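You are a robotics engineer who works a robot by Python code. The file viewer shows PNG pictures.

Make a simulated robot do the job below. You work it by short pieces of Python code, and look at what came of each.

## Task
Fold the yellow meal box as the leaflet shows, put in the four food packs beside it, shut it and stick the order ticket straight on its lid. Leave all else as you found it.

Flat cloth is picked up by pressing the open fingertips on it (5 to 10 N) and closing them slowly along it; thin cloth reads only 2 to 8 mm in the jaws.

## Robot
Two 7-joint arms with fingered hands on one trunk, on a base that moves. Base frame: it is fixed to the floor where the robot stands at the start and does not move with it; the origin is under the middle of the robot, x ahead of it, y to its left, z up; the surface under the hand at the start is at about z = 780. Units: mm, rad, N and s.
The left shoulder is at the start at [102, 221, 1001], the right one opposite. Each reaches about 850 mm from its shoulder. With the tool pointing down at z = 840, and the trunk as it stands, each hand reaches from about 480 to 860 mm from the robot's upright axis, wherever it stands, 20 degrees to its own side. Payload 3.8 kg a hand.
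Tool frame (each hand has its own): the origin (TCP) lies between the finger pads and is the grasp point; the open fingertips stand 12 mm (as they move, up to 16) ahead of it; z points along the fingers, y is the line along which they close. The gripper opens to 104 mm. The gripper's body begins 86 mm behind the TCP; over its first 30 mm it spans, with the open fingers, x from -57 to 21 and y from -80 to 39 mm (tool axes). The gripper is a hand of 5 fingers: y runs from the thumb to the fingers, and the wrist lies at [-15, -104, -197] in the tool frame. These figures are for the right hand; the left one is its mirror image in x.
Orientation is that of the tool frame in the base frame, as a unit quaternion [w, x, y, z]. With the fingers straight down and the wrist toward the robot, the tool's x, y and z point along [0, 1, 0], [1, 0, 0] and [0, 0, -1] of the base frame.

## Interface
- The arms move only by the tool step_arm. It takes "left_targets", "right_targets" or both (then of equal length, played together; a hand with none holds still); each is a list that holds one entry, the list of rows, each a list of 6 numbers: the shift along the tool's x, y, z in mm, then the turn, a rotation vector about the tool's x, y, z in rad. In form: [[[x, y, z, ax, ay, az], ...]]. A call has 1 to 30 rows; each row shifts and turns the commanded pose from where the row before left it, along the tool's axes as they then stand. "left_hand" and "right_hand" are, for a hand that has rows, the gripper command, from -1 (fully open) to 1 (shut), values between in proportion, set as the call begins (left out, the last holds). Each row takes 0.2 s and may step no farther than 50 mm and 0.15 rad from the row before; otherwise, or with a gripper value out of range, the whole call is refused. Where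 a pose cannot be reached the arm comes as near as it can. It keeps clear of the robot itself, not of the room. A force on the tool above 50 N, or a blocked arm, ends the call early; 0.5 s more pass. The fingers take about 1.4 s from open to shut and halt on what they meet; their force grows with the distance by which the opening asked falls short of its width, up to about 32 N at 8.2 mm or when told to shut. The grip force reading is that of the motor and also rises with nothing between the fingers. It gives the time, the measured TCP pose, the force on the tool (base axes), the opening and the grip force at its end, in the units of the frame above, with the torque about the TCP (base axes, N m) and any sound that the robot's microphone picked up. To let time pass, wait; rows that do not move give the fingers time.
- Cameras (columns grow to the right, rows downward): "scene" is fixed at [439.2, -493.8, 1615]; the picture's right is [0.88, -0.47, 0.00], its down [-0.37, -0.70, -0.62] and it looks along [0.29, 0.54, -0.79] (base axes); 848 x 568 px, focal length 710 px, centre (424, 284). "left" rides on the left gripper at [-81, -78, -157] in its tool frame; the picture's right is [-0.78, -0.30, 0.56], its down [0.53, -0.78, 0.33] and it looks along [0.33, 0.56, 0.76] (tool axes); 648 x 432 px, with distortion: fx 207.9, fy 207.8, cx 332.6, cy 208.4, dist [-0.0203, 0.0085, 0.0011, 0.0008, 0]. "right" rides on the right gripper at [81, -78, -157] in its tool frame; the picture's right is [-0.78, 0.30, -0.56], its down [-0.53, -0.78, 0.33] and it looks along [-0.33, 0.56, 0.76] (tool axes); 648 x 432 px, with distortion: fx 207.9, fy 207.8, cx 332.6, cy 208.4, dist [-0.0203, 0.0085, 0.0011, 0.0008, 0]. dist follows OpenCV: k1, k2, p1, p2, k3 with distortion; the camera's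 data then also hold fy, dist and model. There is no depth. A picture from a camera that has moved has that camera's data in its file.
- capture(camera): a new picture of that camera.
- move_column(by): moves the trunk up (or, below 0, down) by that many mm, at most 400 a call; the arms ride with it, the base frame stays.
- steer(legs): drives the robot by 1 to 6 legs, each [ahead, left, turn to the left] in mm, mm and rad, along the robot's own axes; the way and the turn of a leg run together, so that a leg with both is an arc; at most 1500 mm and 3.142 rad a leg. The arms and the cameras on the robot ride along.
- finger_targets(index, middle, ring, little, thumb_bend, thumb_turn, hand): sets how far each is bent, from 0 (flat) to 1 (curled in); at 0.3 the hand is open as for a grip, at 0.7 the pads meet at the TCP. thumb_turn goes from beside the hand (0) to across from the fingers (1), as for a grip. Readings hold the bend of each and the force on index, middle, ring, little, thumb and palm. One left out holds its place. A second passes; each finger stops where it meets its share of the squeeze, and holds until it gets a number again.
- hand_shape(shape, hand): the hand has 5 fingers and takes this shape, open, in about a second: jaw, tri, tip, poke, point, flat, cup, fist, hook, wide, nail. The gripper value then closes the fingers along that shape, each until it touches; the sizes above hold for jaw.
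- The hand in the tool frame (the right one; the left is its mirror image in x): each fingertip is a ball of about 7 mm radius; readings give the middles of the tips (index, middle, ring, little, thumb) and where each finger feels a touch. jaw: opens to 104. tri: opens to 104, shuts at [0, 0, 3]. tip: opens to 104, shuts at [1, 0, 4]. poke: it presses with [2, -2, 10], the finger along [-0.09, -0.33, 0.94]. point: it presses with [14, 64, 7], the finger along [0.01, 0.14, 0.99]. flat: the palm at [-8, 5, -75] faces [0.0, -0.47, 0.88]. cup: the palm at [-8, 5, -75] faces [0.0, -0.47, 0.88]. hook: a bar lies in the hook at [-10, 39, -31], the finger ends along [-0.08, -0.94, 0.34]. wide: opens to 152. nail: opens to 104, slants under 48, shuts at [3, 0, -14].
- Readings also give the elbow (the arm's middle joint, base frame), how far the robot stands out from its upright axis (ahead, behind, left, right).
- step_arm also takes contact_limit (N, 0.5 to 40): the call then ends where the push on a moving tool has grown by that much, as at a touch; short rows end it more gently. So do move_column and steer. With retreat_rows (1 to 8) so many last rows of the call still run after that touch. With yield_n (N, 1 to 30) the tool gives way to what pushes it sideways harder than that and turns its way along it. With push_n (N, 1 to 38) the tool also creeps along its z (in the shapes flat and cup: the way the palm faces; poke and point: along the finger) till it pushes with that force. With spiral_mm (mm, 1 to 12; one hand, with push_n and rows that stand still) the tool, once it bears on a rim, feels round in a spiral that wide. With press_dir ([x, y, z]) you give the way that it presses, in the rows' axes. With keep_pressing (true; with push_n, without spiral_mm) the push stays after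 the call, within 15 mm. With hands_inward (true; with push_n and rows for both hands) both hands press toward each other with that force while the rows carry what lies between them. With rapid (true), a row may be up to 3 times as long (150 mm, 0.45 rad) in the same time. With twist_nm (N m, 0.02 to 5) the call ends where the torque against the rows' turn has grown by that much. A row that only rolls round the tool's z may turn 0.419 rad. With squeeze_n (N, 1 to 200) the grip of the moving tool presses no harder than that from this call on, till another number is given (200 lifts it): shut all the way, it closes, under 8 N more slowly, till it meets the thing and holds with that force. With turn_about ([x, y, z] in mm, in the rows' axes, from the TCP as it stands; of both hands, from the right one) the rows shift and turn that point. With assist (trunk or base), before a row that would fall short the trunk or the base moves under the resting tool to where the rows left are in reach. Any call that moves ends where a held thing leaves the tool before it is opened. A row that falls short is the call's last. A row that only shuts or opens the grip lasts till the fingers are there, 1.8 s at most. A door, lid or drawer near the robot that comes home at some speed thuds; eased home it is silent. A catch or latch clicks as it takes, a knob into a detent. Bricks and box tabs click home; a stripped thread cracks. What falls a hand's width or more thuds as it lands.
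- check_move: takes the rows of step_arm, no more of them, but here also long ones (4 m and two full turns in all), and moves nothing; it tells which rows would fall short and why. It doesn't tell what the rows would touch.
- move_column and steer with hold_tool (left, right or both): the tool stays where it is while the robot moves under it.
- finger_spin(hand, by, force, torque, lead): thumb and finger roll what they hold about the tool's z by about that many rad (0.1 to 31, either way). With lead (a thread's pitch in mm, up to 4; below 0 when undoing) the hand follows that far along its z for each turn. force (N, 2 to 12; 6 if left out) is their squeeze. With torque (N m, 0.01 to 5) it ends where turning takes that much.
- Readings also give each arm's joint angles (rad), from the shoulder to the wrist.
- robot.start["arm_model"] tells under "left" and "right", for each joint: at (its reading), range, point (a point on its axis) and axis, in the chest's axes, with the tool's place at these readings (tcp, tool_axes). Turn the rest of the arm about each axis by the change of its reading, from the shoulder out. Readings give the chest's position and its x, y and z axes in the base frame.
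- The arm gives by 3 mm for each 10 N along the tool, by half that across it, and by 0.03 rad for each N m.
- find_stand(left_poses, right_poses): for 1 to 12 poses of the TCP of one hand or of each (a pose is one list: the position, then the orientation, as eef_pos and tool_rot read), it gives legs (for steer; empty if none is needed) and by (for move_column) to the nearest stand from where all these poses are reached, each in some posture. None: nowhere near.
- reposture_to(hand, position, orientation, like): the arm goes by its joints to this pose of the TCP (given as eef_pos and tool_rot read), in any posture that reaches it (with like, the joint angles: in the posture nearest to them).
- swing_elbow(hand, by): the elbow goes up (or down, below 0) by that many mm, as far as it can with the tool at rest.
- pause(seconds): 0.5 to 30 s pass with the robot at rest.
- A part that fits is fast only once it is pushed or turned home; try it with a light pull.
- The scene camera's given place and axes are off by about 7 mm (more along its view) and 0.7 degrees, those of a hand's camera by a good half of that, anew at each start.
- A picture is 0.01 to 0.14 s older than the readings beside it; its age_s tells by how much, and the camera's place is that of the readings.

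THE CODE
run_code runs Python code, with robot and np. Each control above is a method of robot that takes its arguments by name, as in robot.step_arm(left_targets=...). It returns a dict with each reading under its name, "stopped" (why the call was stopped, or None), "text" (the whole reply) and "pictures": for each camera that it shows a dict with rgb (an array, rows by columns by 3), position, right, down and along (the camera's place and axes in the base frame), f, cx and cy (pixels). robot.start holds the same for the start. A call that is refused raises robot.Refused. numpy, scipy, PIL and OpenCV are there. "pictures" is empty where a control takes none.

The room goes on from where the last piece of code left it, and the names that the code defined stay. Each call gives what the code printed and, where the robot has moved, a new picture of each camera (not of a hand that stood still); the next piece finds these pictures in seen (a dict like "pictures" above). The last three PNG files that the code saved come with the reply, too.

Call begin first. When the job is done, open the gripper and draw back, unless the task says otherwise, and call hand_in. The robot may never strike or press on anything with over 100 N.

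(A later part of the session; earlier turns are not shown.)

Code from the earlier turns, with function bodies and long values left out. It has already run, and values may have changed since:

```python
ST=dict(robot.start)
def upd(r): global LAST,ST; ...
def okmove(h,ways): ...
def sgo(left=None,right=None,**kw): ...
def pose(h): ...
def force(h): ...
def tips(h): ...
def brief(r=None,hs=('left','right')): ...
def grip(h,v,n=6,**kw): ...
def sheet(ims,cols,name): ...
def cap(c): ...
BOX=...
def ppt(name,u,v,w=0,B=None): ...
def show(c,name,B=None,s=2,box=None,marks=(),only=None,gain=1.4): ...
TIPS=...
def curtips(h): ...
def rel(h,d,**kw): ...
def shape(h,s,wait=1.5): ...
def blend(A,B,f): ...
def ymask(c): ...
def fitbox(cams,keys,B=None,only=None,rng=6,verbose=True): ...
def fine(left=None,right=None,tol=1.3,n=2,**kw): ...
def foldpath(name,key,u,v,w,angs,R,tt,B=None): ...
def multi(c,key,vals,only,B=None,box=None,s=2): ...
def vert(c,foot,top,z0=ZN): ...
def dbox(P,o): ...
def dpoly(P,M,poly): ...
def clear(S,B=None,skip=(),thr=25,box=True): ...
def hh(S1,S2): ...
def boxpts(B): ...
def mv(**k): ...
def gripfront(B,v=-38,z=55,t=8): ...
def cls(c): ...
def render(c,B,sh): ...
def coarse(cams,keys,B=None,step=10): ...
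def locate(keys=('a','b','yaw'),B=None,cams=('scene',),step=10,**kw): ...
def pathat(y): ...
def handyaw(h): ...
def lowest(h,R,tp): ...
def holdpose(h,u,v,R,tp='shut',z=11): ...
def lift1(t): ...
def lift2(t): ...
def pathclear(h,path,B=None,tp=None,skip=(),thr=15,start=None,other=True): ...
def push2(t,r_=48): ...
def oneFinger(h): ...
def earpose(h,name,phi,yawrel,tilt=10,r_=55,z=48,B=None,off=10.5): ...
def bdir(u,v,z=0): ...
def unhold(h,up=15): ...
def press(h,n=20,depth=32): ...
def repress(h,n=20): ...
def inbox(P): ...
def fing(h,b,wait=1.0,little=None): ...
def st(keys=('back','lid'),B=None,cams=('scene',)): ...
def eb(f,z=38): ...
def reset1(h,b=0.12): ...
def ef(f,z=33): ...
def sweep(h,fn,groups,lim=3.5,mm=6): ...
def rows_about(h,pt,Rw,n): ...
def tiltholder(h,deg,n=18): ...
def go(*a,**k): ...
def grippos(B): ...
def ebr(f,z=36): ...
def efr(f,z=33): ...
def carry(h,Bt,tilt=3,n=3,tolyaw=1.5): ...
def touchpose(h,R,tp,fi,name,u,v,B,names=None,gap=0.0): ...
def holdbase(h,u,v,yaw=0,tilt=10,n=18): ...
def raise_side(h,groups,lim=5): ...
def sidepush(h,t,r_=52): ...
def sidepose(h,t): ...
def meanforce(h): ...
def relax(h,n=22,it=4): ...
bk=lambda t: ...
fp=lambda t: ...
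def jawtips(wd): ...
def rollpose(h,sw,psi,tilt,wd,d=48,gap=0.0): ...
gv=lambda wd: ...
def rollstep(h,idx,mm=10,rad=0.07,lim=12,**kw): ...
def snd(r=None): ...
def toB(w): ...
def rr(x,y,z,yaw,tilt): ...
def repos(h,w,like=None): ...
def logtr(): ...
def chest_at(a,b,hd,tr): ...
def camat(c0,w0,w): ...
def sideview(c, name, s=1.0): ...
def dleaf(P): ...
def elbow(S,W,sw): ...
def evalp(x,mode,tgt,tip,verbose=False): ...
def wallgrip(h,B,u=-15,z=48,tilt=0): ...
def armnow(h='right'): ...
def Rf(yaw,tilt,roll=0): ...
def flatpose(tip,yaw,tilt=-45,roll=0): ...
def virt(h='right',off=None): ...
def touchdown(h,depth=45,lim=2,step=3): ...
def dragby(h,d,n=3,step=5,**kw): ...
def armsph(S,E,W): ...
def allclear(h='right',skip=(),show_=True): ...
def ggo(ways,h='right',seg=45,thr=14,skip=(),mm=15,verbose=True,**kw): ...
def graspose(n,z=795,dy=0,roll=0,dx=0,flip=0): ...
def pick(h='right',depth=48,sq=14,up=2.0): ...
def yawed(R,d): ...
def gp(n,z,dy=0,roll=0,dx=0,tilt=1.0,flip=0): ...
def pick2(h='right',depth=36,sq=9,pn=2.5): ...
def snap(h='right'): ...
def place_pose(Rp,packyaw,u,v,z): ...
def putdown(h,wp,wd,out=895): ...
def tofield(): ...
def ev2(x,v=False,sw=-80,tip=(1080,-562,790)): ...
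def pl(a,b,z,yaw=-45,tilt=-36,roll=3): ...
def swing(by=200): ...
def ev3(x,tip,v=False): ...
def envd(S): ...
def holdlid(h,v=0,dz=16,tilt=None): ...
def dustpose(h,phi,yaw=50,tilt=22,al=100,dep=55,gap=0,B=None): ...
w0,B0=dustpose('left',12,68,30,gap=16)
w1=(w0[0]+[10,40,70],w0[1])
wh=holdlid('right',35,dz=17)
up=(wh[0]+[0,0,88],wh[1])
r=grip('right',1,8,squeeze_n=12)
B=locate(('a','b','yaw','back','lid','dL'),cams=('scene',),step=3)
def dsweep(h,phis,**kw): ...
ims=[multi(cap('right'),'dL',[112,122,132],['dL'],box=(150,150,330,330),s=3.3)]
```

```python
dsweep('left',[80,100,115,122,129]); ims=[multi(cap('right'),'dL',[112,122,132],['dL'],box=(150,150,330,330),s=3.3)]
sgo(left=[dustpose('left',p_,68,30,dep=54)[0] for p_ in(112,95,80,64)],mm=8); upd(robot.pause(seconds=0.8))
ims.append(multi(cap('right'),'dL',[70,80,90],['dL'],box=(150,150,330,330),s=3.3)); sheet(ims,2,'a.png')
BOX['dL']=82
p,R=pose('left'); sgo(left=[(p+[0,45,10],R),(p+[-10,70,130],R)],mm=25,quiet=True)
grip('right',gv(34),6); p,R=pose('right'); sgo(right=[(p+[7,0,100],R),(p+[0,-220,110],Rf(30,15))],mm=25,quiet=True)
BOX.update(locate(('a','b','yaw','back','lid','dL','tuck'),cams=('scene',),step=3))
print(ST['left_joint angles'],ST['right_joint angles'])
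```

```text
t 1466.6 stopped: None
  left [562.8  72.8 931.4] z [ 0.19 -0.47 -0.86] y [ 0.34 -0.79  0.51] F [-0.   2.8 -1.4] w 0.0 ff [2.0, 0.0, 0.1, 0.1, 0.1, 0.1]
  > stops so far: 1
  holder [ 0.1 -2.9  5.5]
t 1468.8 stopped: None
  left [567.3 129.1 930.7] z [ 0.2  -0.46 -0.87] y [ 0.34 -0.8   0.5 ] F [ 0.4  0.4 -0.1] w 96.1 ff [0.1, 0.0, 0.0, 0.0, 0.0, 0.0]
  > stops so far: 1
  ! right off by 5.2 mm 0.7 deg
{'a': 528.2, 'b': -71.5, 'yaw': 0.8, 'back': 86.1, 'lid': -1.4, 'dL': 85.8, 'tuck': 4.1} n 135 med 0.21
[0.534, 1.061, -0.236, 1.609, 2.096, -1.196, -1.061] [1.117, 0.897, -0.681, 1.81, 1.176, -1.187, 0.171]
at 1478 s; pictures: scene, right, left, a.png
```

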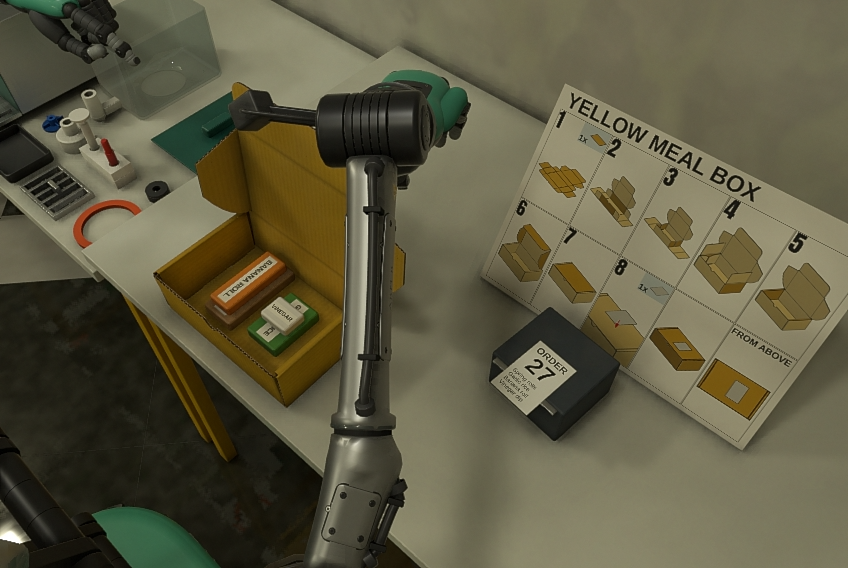

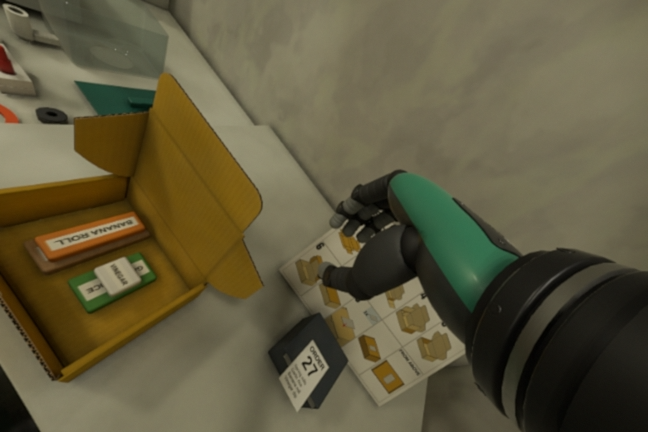

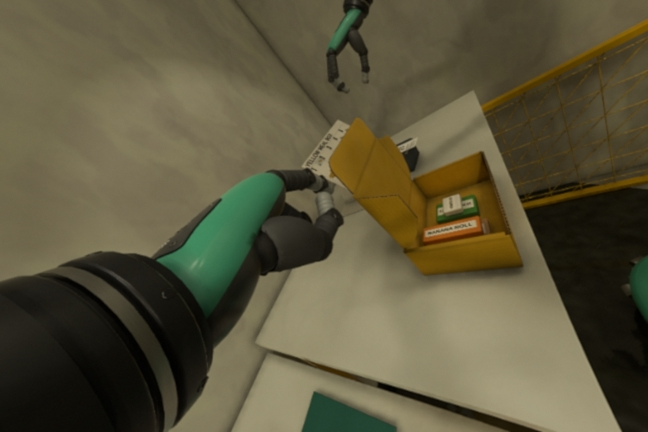

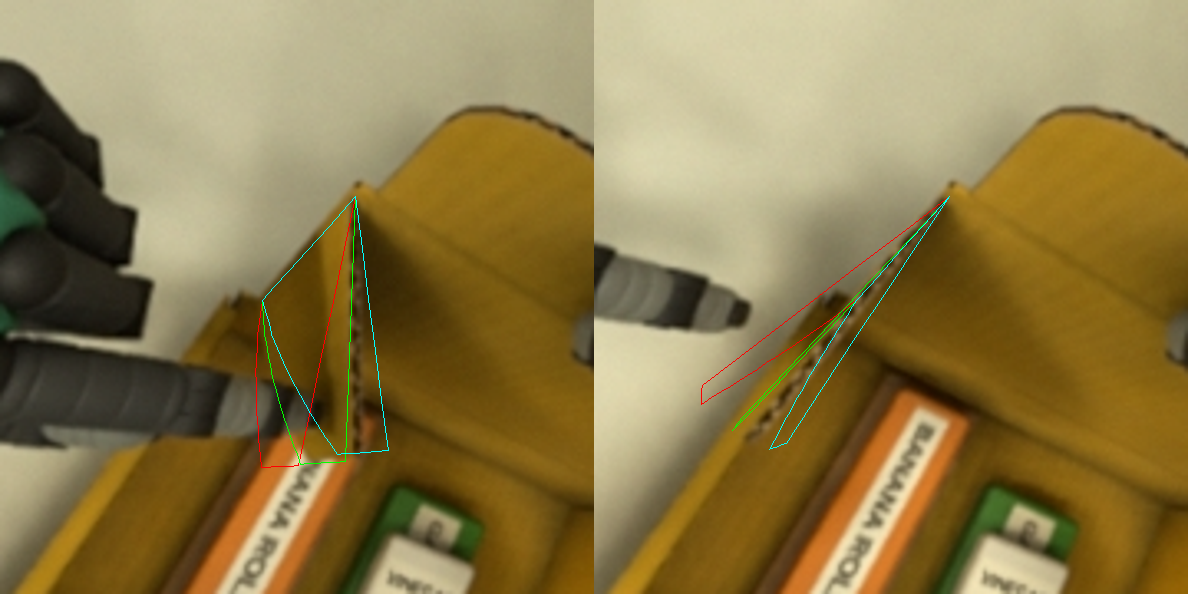

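```python
import inspect
print(TIPS)
c=cap('scene'); show(c,'s.png',s=2)
c=cap('left'); show(c,'l.png',s=2)
c=cap('right'); show(c,'r.png',s=2)
brief()
```

```text
{'jaw': [[6, 59, 3], [-11, 59, 4], [-28, 60, 0], [-43, 57, -19], [0, -60, 2]], 'shut': [[6, 7, 4], [-11, 7, 4], [-27, 8, 0], [-42, 10, -12], [0, -8, 3]], 'flat': [[11.7, 96, -25], [-10.9, 105.5, -18.4], [-33, 98, -24], [-55, 76, -36], [40, 56.6, -47.8]], 'point': [[14, 64, 0], [-9, -8, -51], [-25, -10, -58], [-36, -10, -59], [18, 33, -27]], 'poke': [[2, 0, 3], [-9, -4, -41], [-25, -8, -50], [-39, -9, -57], [12, 2, -39]], 'one': [[22.9, 91.1, -19.1], [-10.3, -7.3, -56.6], [-25.0, -10.0, -63.4], [-36.7, -10.1, -66.1], [17.9, 30.4, -27.1]], 'j': [[6, 12.3, 3.5], [-11, 12.3, 4], [-27.5, 12.8, 0], [-42.6, 13.3, -13], [0, -12.3, 3]], 'pin': [[6, 8.8, 3.5], [-11, 8.8, 4], [-27.5, 9.3, 0], [-42.6, 9.8, -13], [0, -8.8, 3]]}
t 1478.1 stopped: None
  left [ 558.1  196.1 1060.5] z [ 0.19 -0.45 -0.87] y [ 0.34 -0.8   0.49] F [-0.1  0.1 -1.7] w 96.1 ff [0.1, 0.0, 0.0, 0.1, 0.1, 0.0]
  right [ 625.5 -259.6 1135.4] z [ 0.23  0.12 -0.97] y [0.84 0.47 0.26] F [ 0.8 -0.8 -0.1] w 34.6 ff [0.0, 0.1, 0.1, 0.0, 0.1, 0.0]
  > stops so far: 1
at 1478 s; pictures: s.png, l.png, r.png
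```

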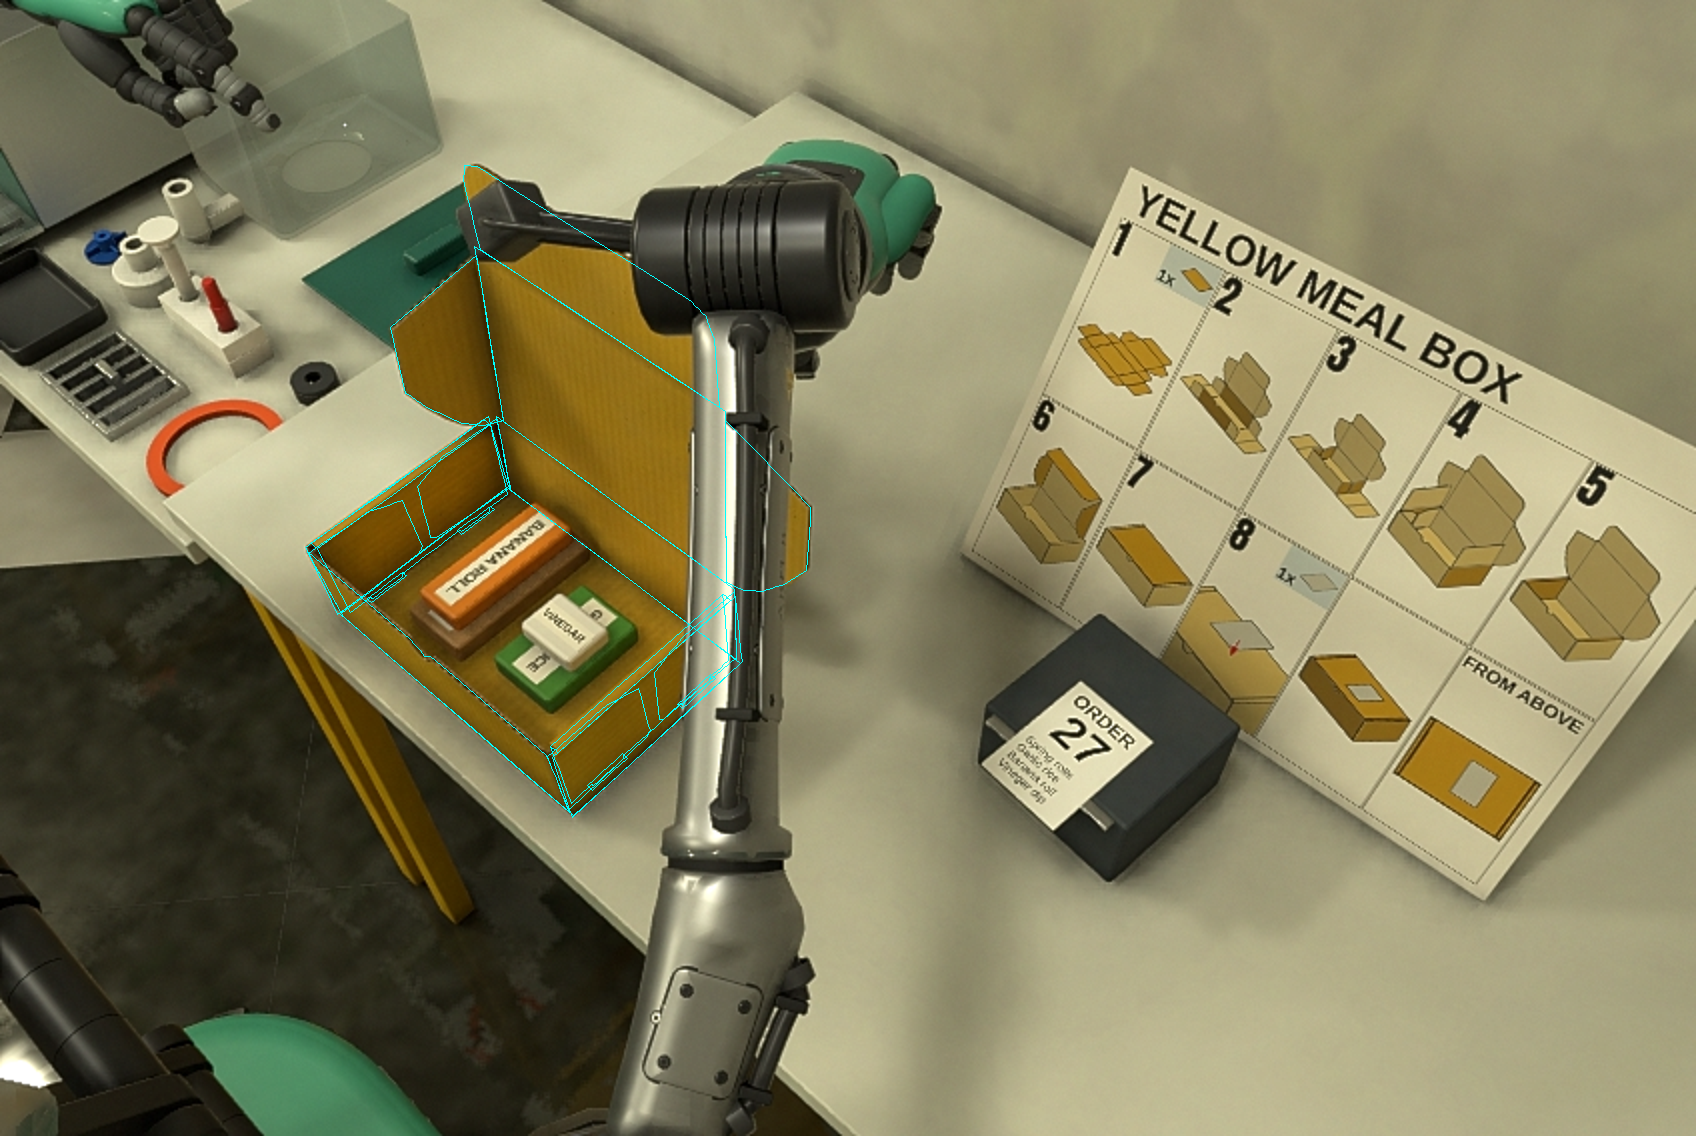

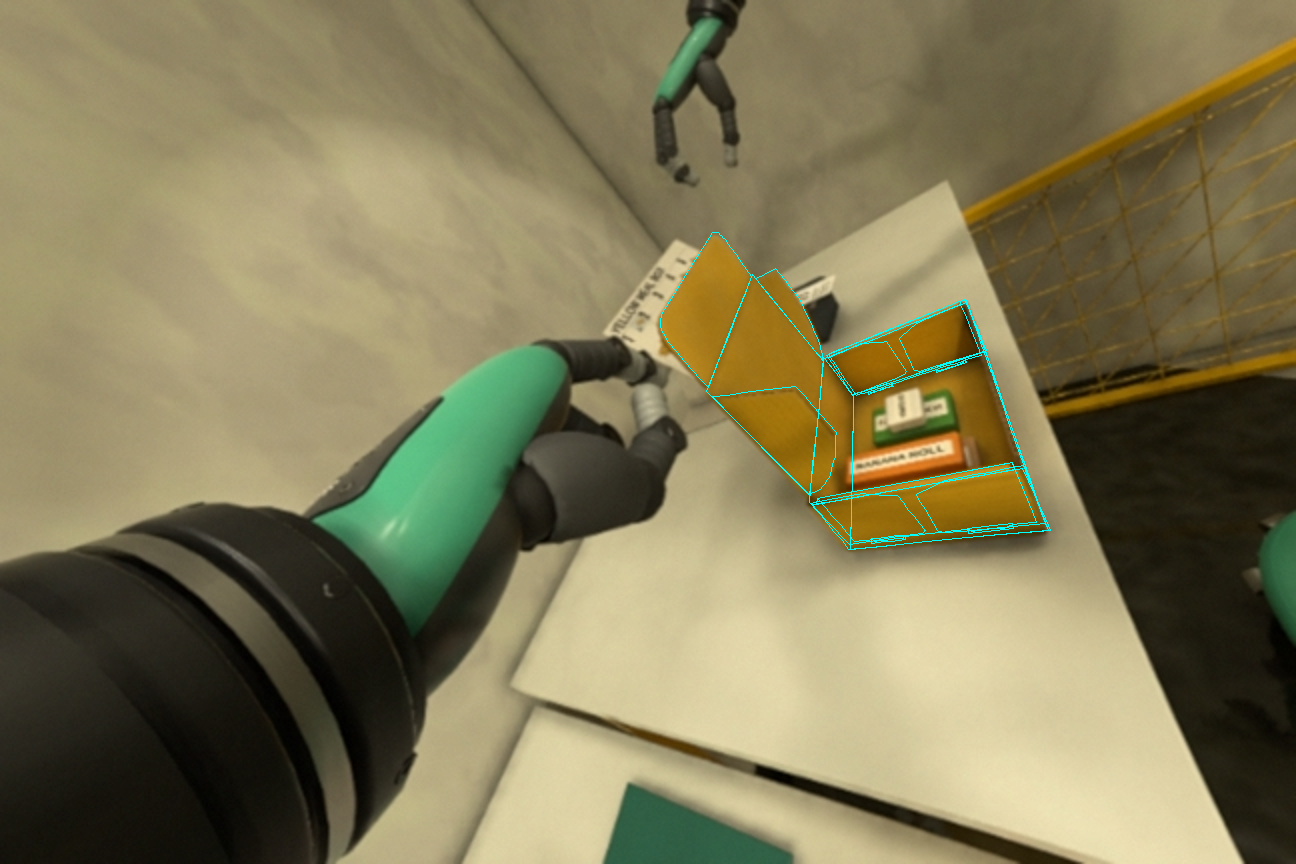

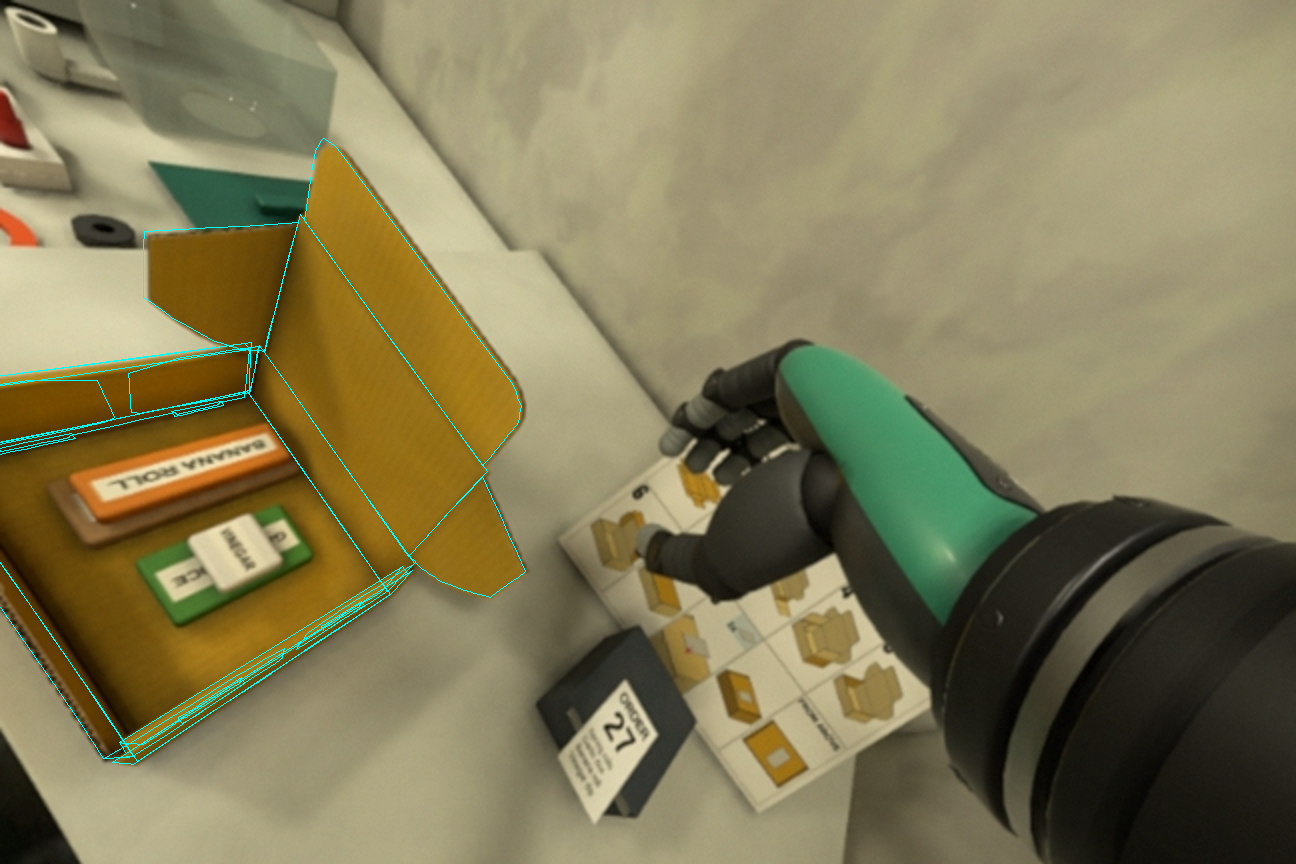

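```python
wh=holdlid('left',-35,dz=17); print(wh[0])
w0,_=dustpose('right',0,68,30,gap=16); print(w0[0])
print(okmove('left',[(wh[0]+[0,0,110],wh[1]),wh]))
print(okmove('right',[(w0[0]+[10,-40,70],w0[1]),w0]+[dustpose('right',p_,68,30,dep=54)[0] for p_ in (15,45,75,105,130)]))
```

```text
[ 626.87395904 -105.06813705 1029.18481981]
[ 642.50763956 -293.49123859  924.07593055]
None
None
at 1478 s; pictures: scene
```

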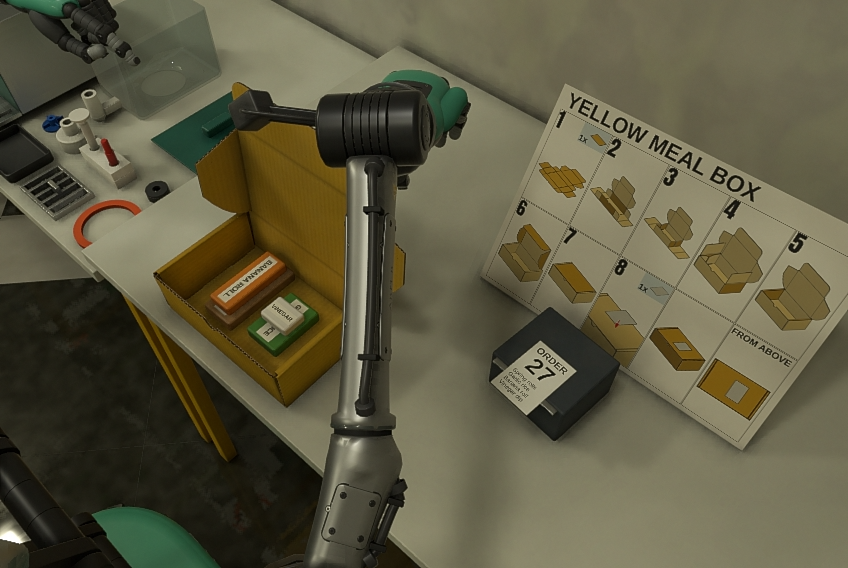

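```python
shape('right','point',wait=1.0)
wa=(w0[0]+[10,-40,110],w0[1])
print(pathclear('right',[wa],thr=40))
ggo([wa],'right',seg=60)
shape('left','jaw',wait=0.5)
grip('left',gv(34),6,squeeze_n=12)
brief()
print(pathclear('left',[(pose('left')[0]+[0,0,70],pose('left')[1]),(wh[0]+[0,0,100],wh[1])],thr=40))
```

```text
{}
  E [ 238. -518. 1125.] W [ 522. -406. 1250.] L 458 {} [0.97, 0.94, -0.59, 1.68, 1.48, -1.03, -0.27]
  E [ 243. -507. 1109.] W [ 556. -465. 1203.] L 508 {} [0.91, 0.87, -0.52, 1.43, 1.79, -1.12, -0.8]
  E [ 273. -477. 1103.] W [ 597. -517. 1150.] L 569 {} [0.98, 0.73, -0.48, 1.03, 1.94, -1.37, -1.26]
t 1488.2 stopped: None
  left [ 558.2  196.4 1060.3] z [ 0.19 -0.45 -0.87] y [ 0.34 -0.8   0.49] F [ 0.  -0.4  0. ] w 33.9 ff [0.1, 0.0, 0.1, 0.1, 0.0, 0.0]
  right [ 652.9 -333.6 1031.4] z [ 0.18  0.47 -0.86] y [0.31 0.81 0.5 ] F [ 0.3 -0.5 -0.5] w 96.1 ff [0.1, 0.1, 0.1, 0.0, 0.0, 0.1]
  > stops so far: 1
{'tuck': 35}
at 1488 s; pictures: scene, right, left
```

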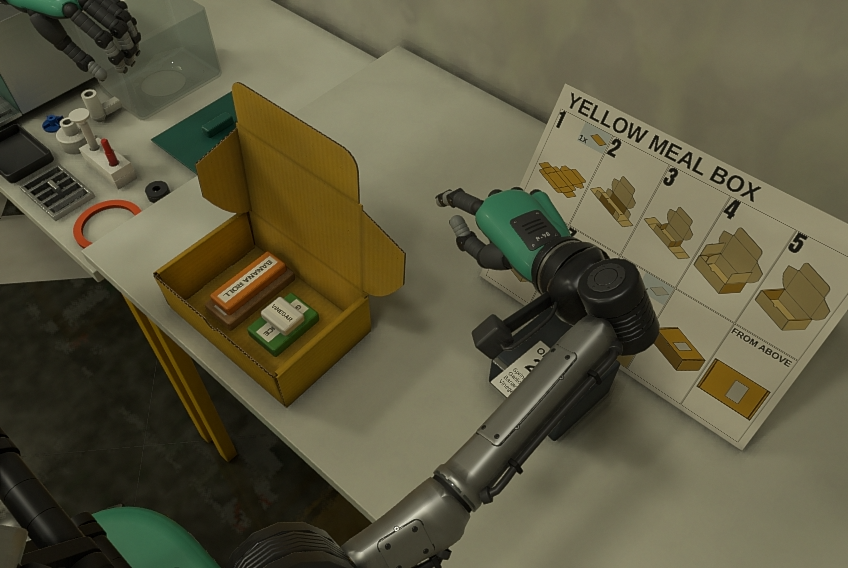

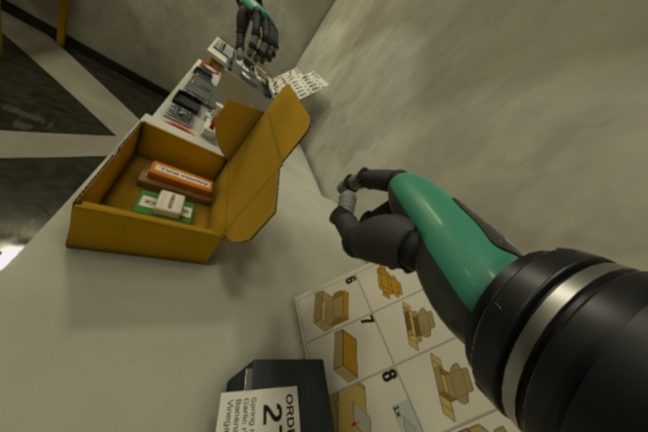

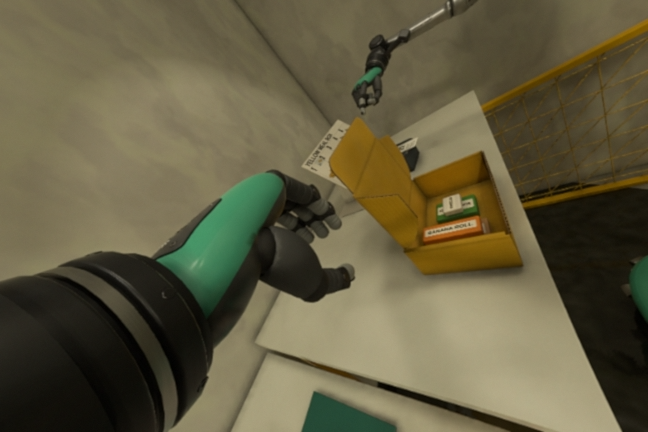

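```python
BOX=st(('back','lid','tuck'),cams=('scene','right'))
wh=holdlid('left',-35,dz=17)
ggo([(pose('left')[0]+[0,0,80],pose('left')[1]),(wh[0]+[0,0,105],wh[1])],'left',seg=90,mm=20)
go(left=(wh[0]+[0,0,75],wh[1]),mm=12); fine(left=(wh[0]+[0,0,75],wh[1]))
print(np.round(inbox(tips('left')),1)); print(np.round(inbox(ppt('tuck',383,-35)),1))
sheet([show(cap('left'),None,s=1.6),show(cap('right'),None,s=1.6)],2,'a.png')
```

```text
{'a': 528.2, 'b': -71.7, 'yaw': 0.8, 'back': 84.6, 'lid': 1.6, 'tuck': -0.5} n 408 med 0.47
  E [ 196.  403. 1124.] W [ 496.  376. 1258.] L 472 {} [0.72, 1.07, -0.24, 1.61, 2.08, -1.29, -0.9]
  E [ 205.  403. 1136.] W [ 487.  308. 1276.] L 436 {} [0.82, 1.08, -0.39, 1.78, 1.86, -1.11, -0.52]
  E [ 237.  386. 1140.] W [ 483.  228. 1291.] L 413 {} [0.99, 1.0, -0.57, 1.89, 1.49, -1.1, -0.05]
  ! left off by 3.0 mm 0.2 deg
  E [ 279.  354. 1142.] W [ 483.  151. 1303.] L 408 {'h_tuck': 51} [1.13, 0.84, -0.72, 1.91, 1.19, -1.24, 0.33]
  E [ 326.  300. 1155.] W [ 496.   71. 1318.] L 431 {'h_tuck': 44} [1.28, 0.62, -0.86, 1.81, 0.98, -1.44, 0.61]
  E [ 360.  238. 1177.] W [ 512.  -11. 1329.] L 470 {'h_tuck': 41} [1.42, 0.4, -0.98, 1.62, 0.87, -1.6, 0.82]
  ! left off by 3.6 mm 0.4 deg
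  E [ 377.  161. 1203.] W [ 533.  -94. 1338.] L 525 {'h_tuck': 40} [1.52, 0.13, -1.06, 1.33, 0.8, -1.73, 0.97]
t 1496.7 stopped: None
  left [ 628.8 -106.  1103.1] z [-0.07 -0.01 -1.  ] y [ 1.    0.02 -0.07] F [-0.  -1.3  1.1] w 33.9 ff [0.0, 0.0, 0.0, 0.0, 0.0, 0.0]
  > stops so far: 1
[[120.  -41.9 319.2]
 [120.3 -24.5 319.5]
 [120.8  -8.8 322.8]
 [123.4   7.7 335. ]
 [ 71.9 -35.3 323.5]]
[102.2 -35.  304.1]
at 1498 s; pictures: scene, left
```

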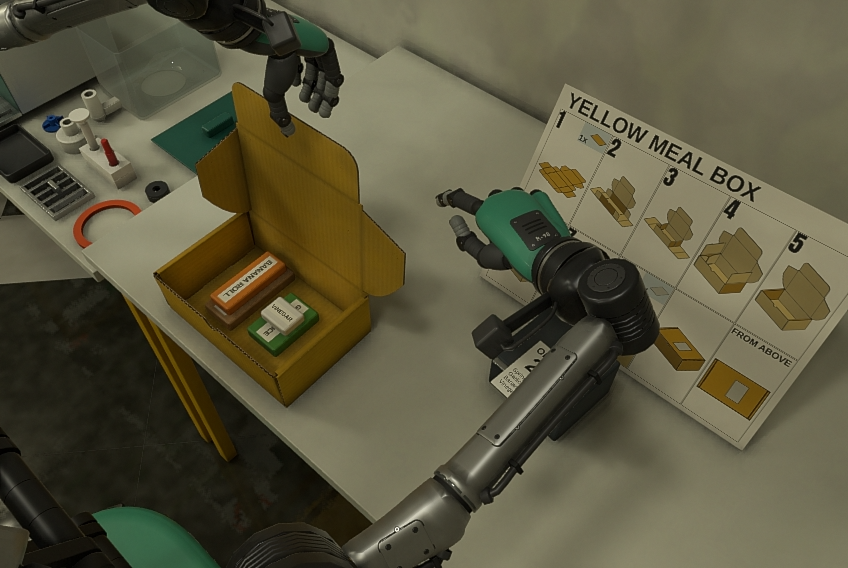

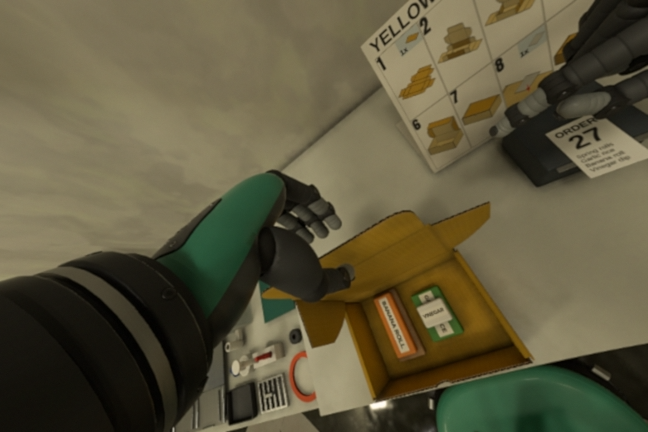

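```python
sgo(left=wh,mm=6,contact_limit=3)
grip('left',1,6,squeeze_n=12); brief(hs=('left',))
rel('left',[0,0,-3],mm=1,contact_limit=6)
w0,_=dustpose('right',0,68,30,gap=16)
print(pathclear('right',[(w0[0]+[10,-20,40],w0[1]),w0],thr=40))
show(cap('scene'),'s.png',s=2,box=(100,0,560,420))
```

```text
t 1501.2 stopped: None
  left [ 627.5 -105.  1028.3] z [-0.07 -0.   -1.  ] y [ 1.    0.01 -0.07] F [0.8 0.7 0.3] w 33.9 ff [0.0, 0.0, 0.1, 0.0, 0.0, 0.0]
  > stops so far: 1
t 1504.0 stopped: None
  left [ 626.6 -105.6 1027.5] z [-0.07 -0.   -1.  ] y [ 1.    0.01 -0.07] F [-0.6  0.9 -0.1] w 0.0 ff [4.7, 2.3, 2.8, 1.1, 10.8, 0.0]
  > stops so far: 1
t 1504.8 stopped: None
  left [ 627.3 -105.7 1026.7] z [-0.06 -0.01 -1.  ] y [ 1.    0.01 -0.06] F [-0.8  0.8  4.3] w 0.0 ff [4.6, 2.4, 3.9, 1.3, 12.0, 0.0]
  > stops so far: 1
{'dR': 11}
at 1505 s; pictures: scene, left, s.png
```

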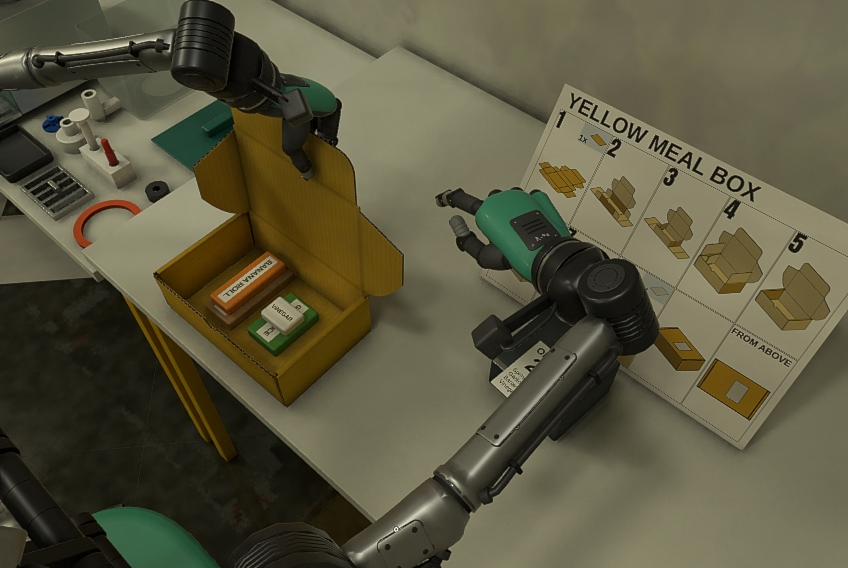

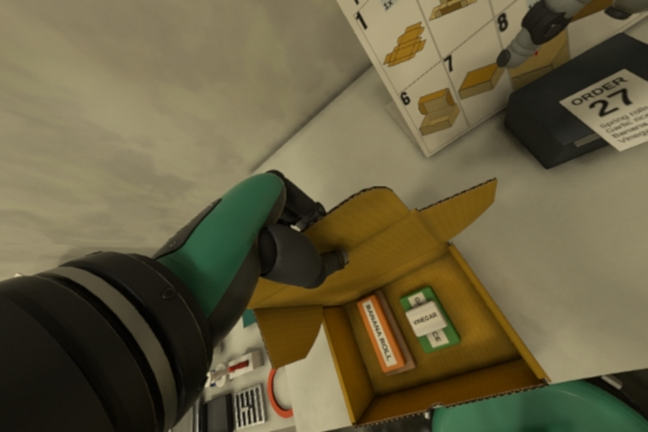

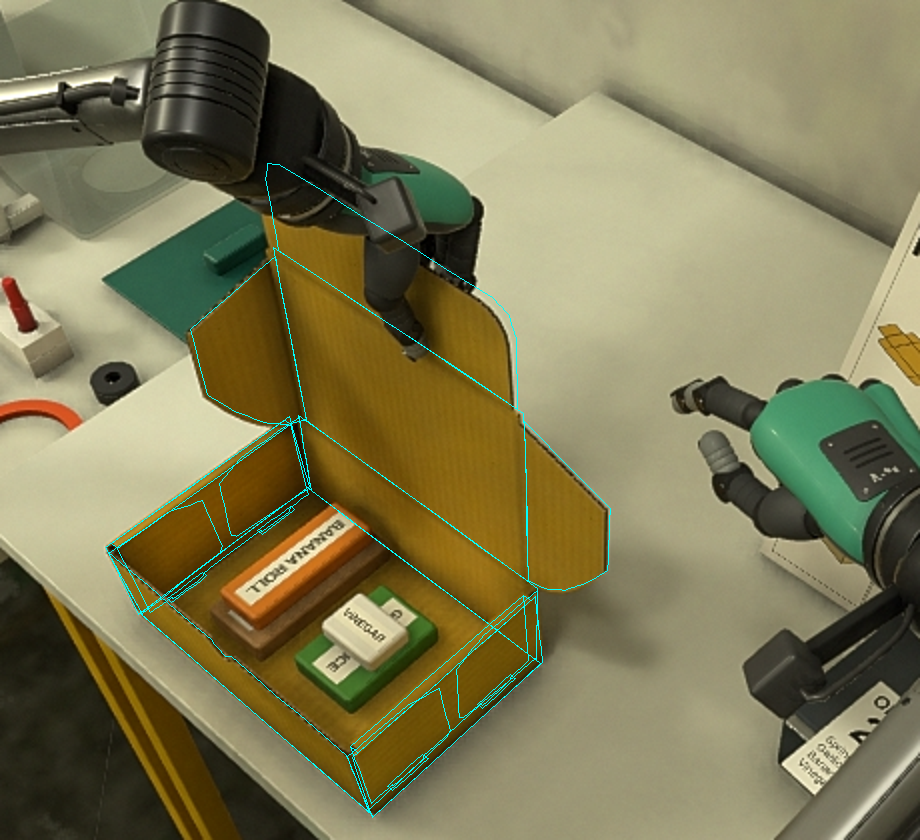

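```python
BOX=st(('back','lid','tuck'))
w0,_=dustpose('right',0,68,30,gap=16)
ggo([(w0[0]+[10,-15,40],w0[1]),w0],'right',seg=50,thr=5,skip=('h_dR',))
dsweep('right',[15,30,45,60])
allclear('right')
show(cap('scene'),'s.png',mv(dR=60),s=2,box=(100,0,560,420))
```

```text
{'a': 528.4, 'b': -71.5, 'yaw': 1.0, 'back': 84.7, 'lid': 2.5, 'tuck': 1.3} n 174 med 0.25
  E [ 270. -469. 1089.] W [ 597. -502. 1118.] L 568 {} [0.92, 0.7, -0.48, 1.04, 1.93, -1.33, -1.3]
  E [ 270. -460. 1076.] W [ 598. -488. 1083.] L 571 {} [0.87, 0.66, -0.48, 1.01, 1.92, -1.29, -1.35]
  E [ 258. -457. 1061.] W [ 586. -474. 1045.] L 568 {'h_lid': 53} [0.79, 0.65, -0.5, 1.03, 1.93, -1.23, -1.4]
t 1511.3 stopped: None
  right [ 574.3 -275.5  928.4] z [ 0.18  0.46 -0.87] y [0.31 0.81 0.5 ] F [ 1.9 -1.7 -0.4] w 0.0 ff [2.4, 0.1, 0.1, 0.1, 0.1, 0.0]
  > stops so far: 1
  holder [-1.5  1.2  3.5]
  E [ 194. -498. 1049.] W [ 520. -457. 1048.] L 503 {'h_dR': 33, 'h_lid': 48} [0.52, 0.82, -0.44, 1.46, 1.98, -1.08, -1.27]
at 1511 s; pictures: scene, right, s.png
```

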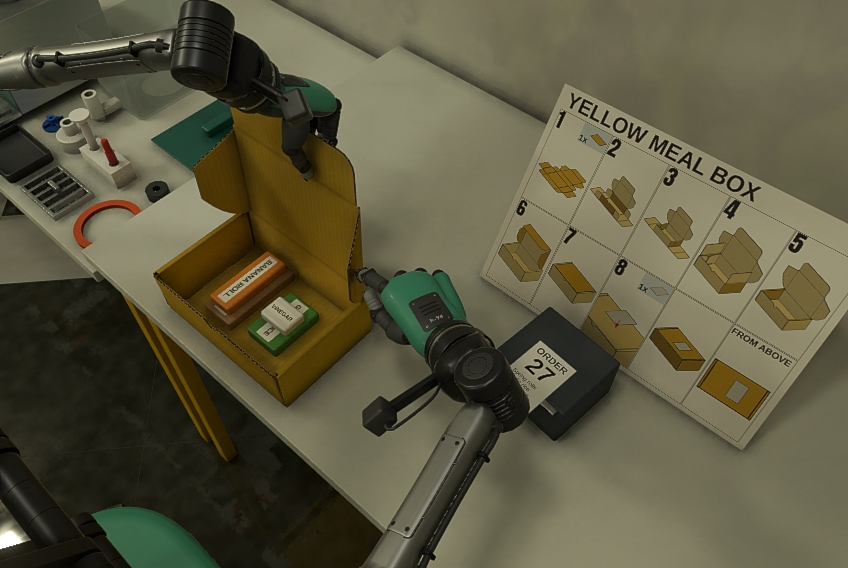

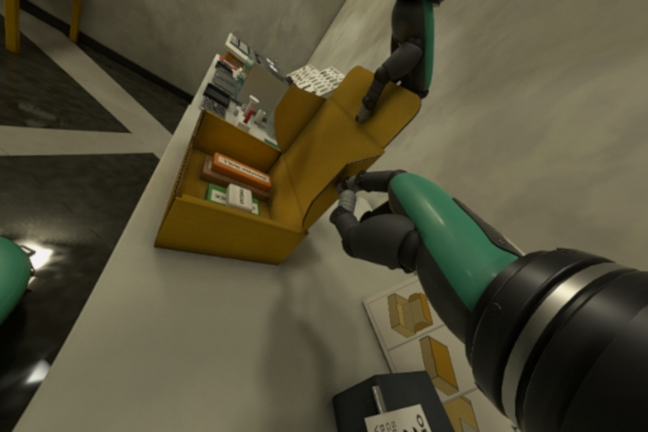

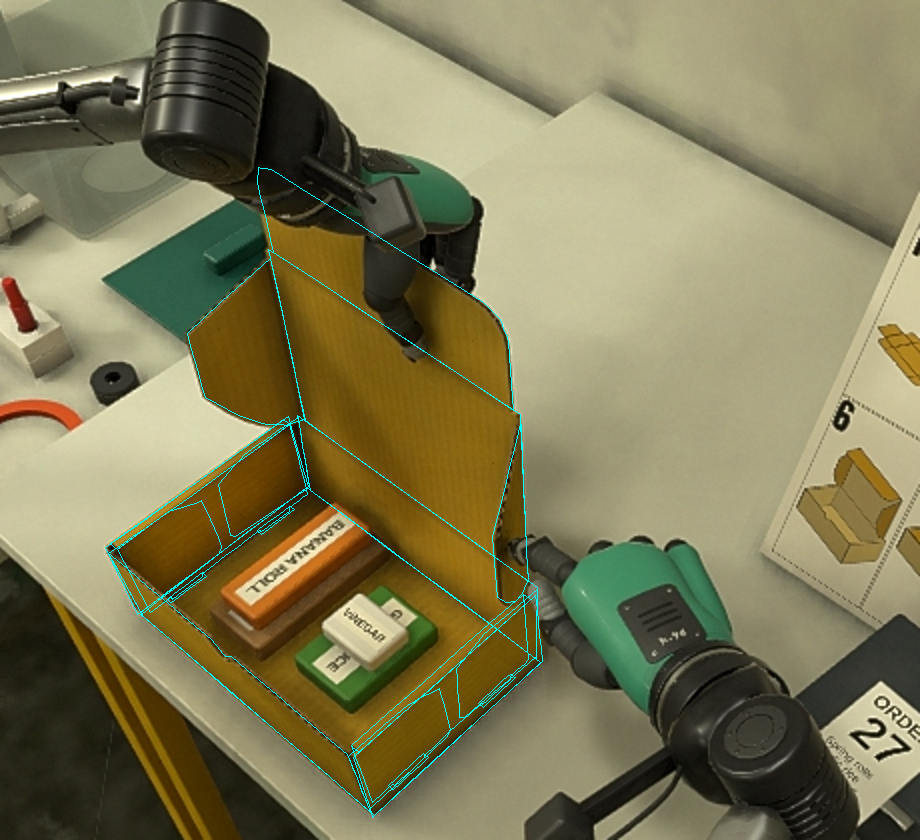

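```python
dsweep('right',[75,90,105,115,122,125])
c1=cap('scene'); c2=cap('left')
a=multi(c2,'dR',[110,120,130],['dR'],box=(300,140,560,340),s=3)
dsweep('right',[115,100,85,70,60])
c3=cap('left'); b=multi(c3,'dR',[75,85,95],['dR'],box=(300,140,560,340),s=3)
sheet([a,b],2,'a.png')
multi(cap('scene'),'dR',[75,85,95],['dR'],box=(250,150,450,350),s=4).save('b.png')
```

```text
t 1514.5 stopped: None
  right [ 565.1 -215.9  926.2] z [ 0.18  0.47 -0.86] y [0.31 0.81 0.5 ] F [-0.5 -1.2 -0.1] w 96.0 ff [2.0, 0.0, 0.1, 0.0, 0.0, 0.0]
  > stops so far: 1
  holder [-0.   0.2  3.5]
t 1517.5 stopped: None
  right [ 573.2 -273.9  930.1] z [ 0.18  0.47 -0.87] y [0.31 0.81 0.5 ] F [-0.7 -0.2  0.4] w 96.0 ff [0.0, 0.0, 0.0, 0.0, 0.1, 0.0]
  > stops so far: 1
  holder [-0.2  1.6  3.4]
at 1518 s; pictures: scene, right, a.png, b.png
```

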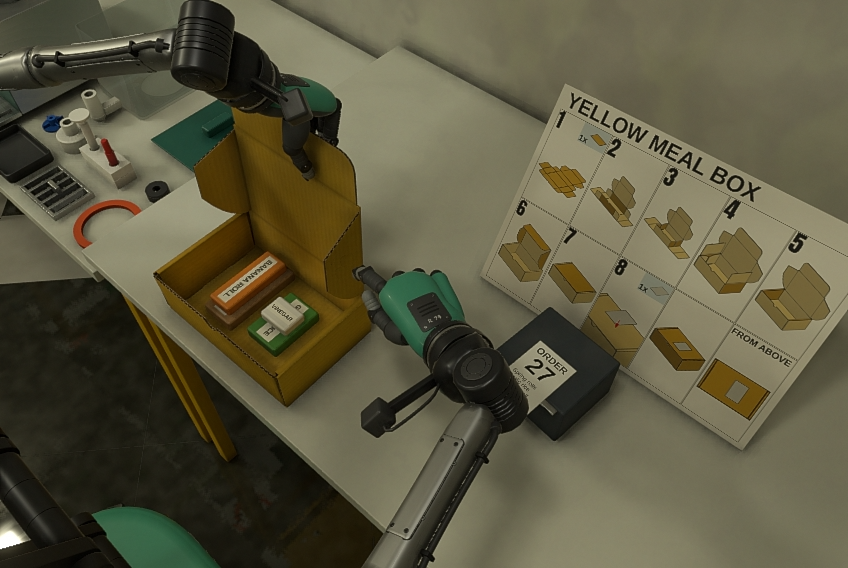

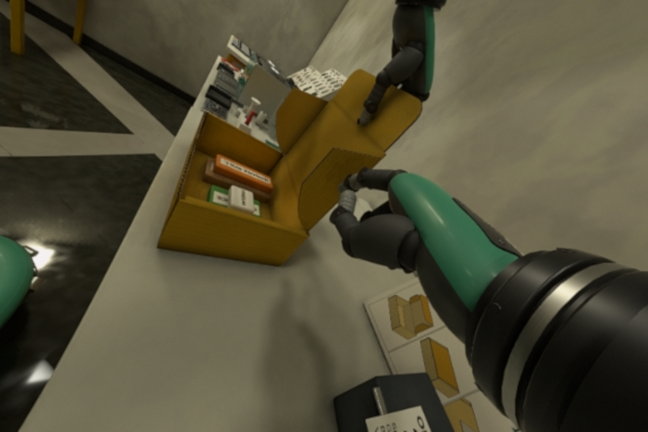

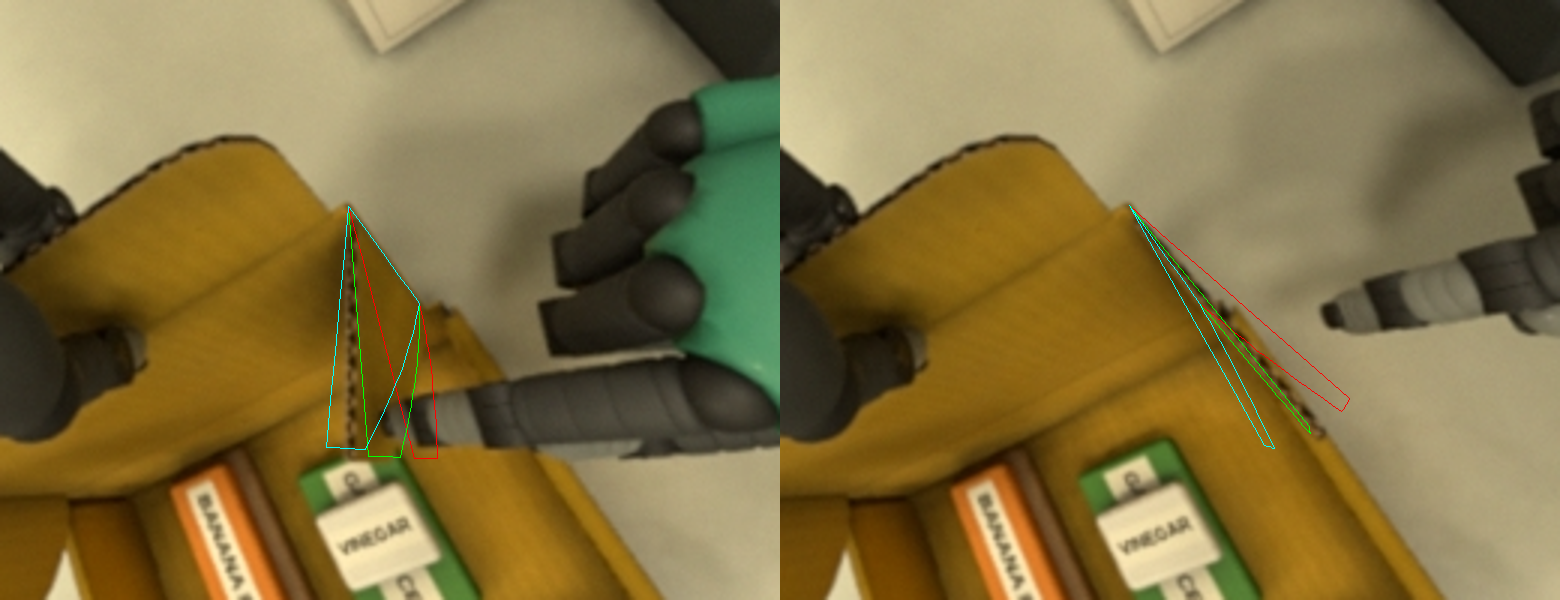

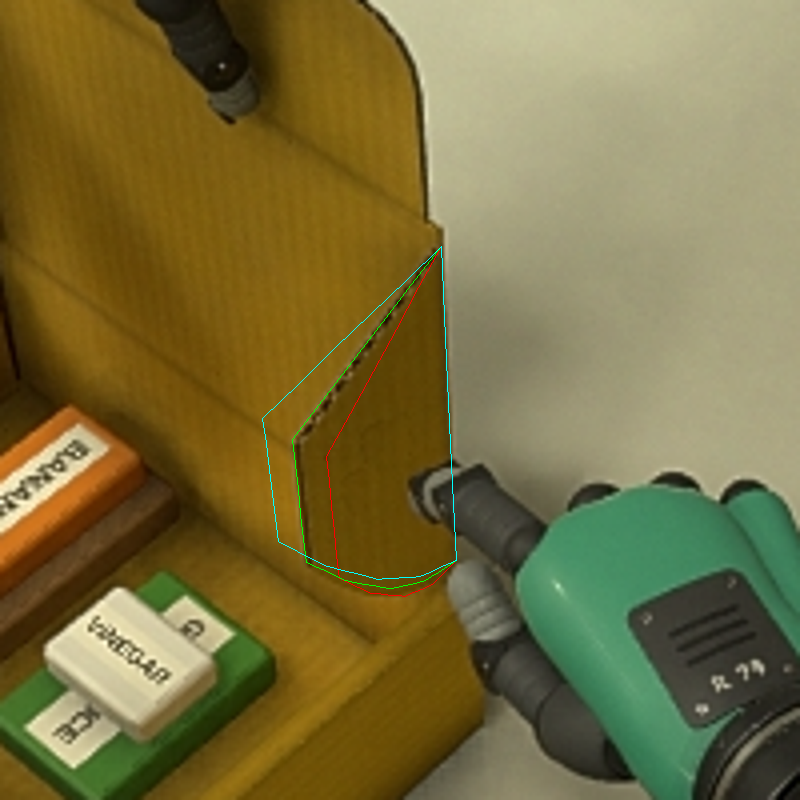

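```python
dsweep('right',[75,90,105,115,122,126,129.5])
dsweep('right',[115,100,85,70,60])
c3=cap('left'); b=multi(c3,'dR',[80,90,100],['dR'],box=(380,140,560,340),s=4)
a=multi(cap('scene'),'dR',[80,90,100],['dR'],box=(270,150,450,350),s=4)
sheet([a,b],2,'a.png')
p,R=pose('right'); ggo([(p+[-10,-40,60],R)],'right',seg=80,thr=5,skip=('h_dR',))
```

```text
t 1520.8 stopped: None
  right [ 565.1 -213.7  927.6] z [ 0.18  0.47 -0.87] y [0.31 0.81 0.5 ] F [-0.4 -2.6 -0.8] w 96.0 ff [2.0, 0.0, 0.1, 0.0, 0.0, 0.1]
  > stops so far: 1
  holder [0.4 2.  3.7]
t 1524.0 stopped: None
  right [ 572.4 -273.3  929.3] z [ 0.18  0.47 -0.87] y [0.31 0.81 0.5 ] F [-0.1 -0.4  0.2] w 0.0 ff [0.0, 0.1, 0.0, 0.0, 0.0, 0.1]
  > stops so far: 1
  holder [-0.3  0.7  2.9]
  E [ 182. -523. 1076.] W [ 508. -496. 1111.] L 488 {} [0.52, 0.95, -0.34, 1.53, 2.05, -1.17, -1.2]
at 1525 s; pictures: scene, right, a.png
```

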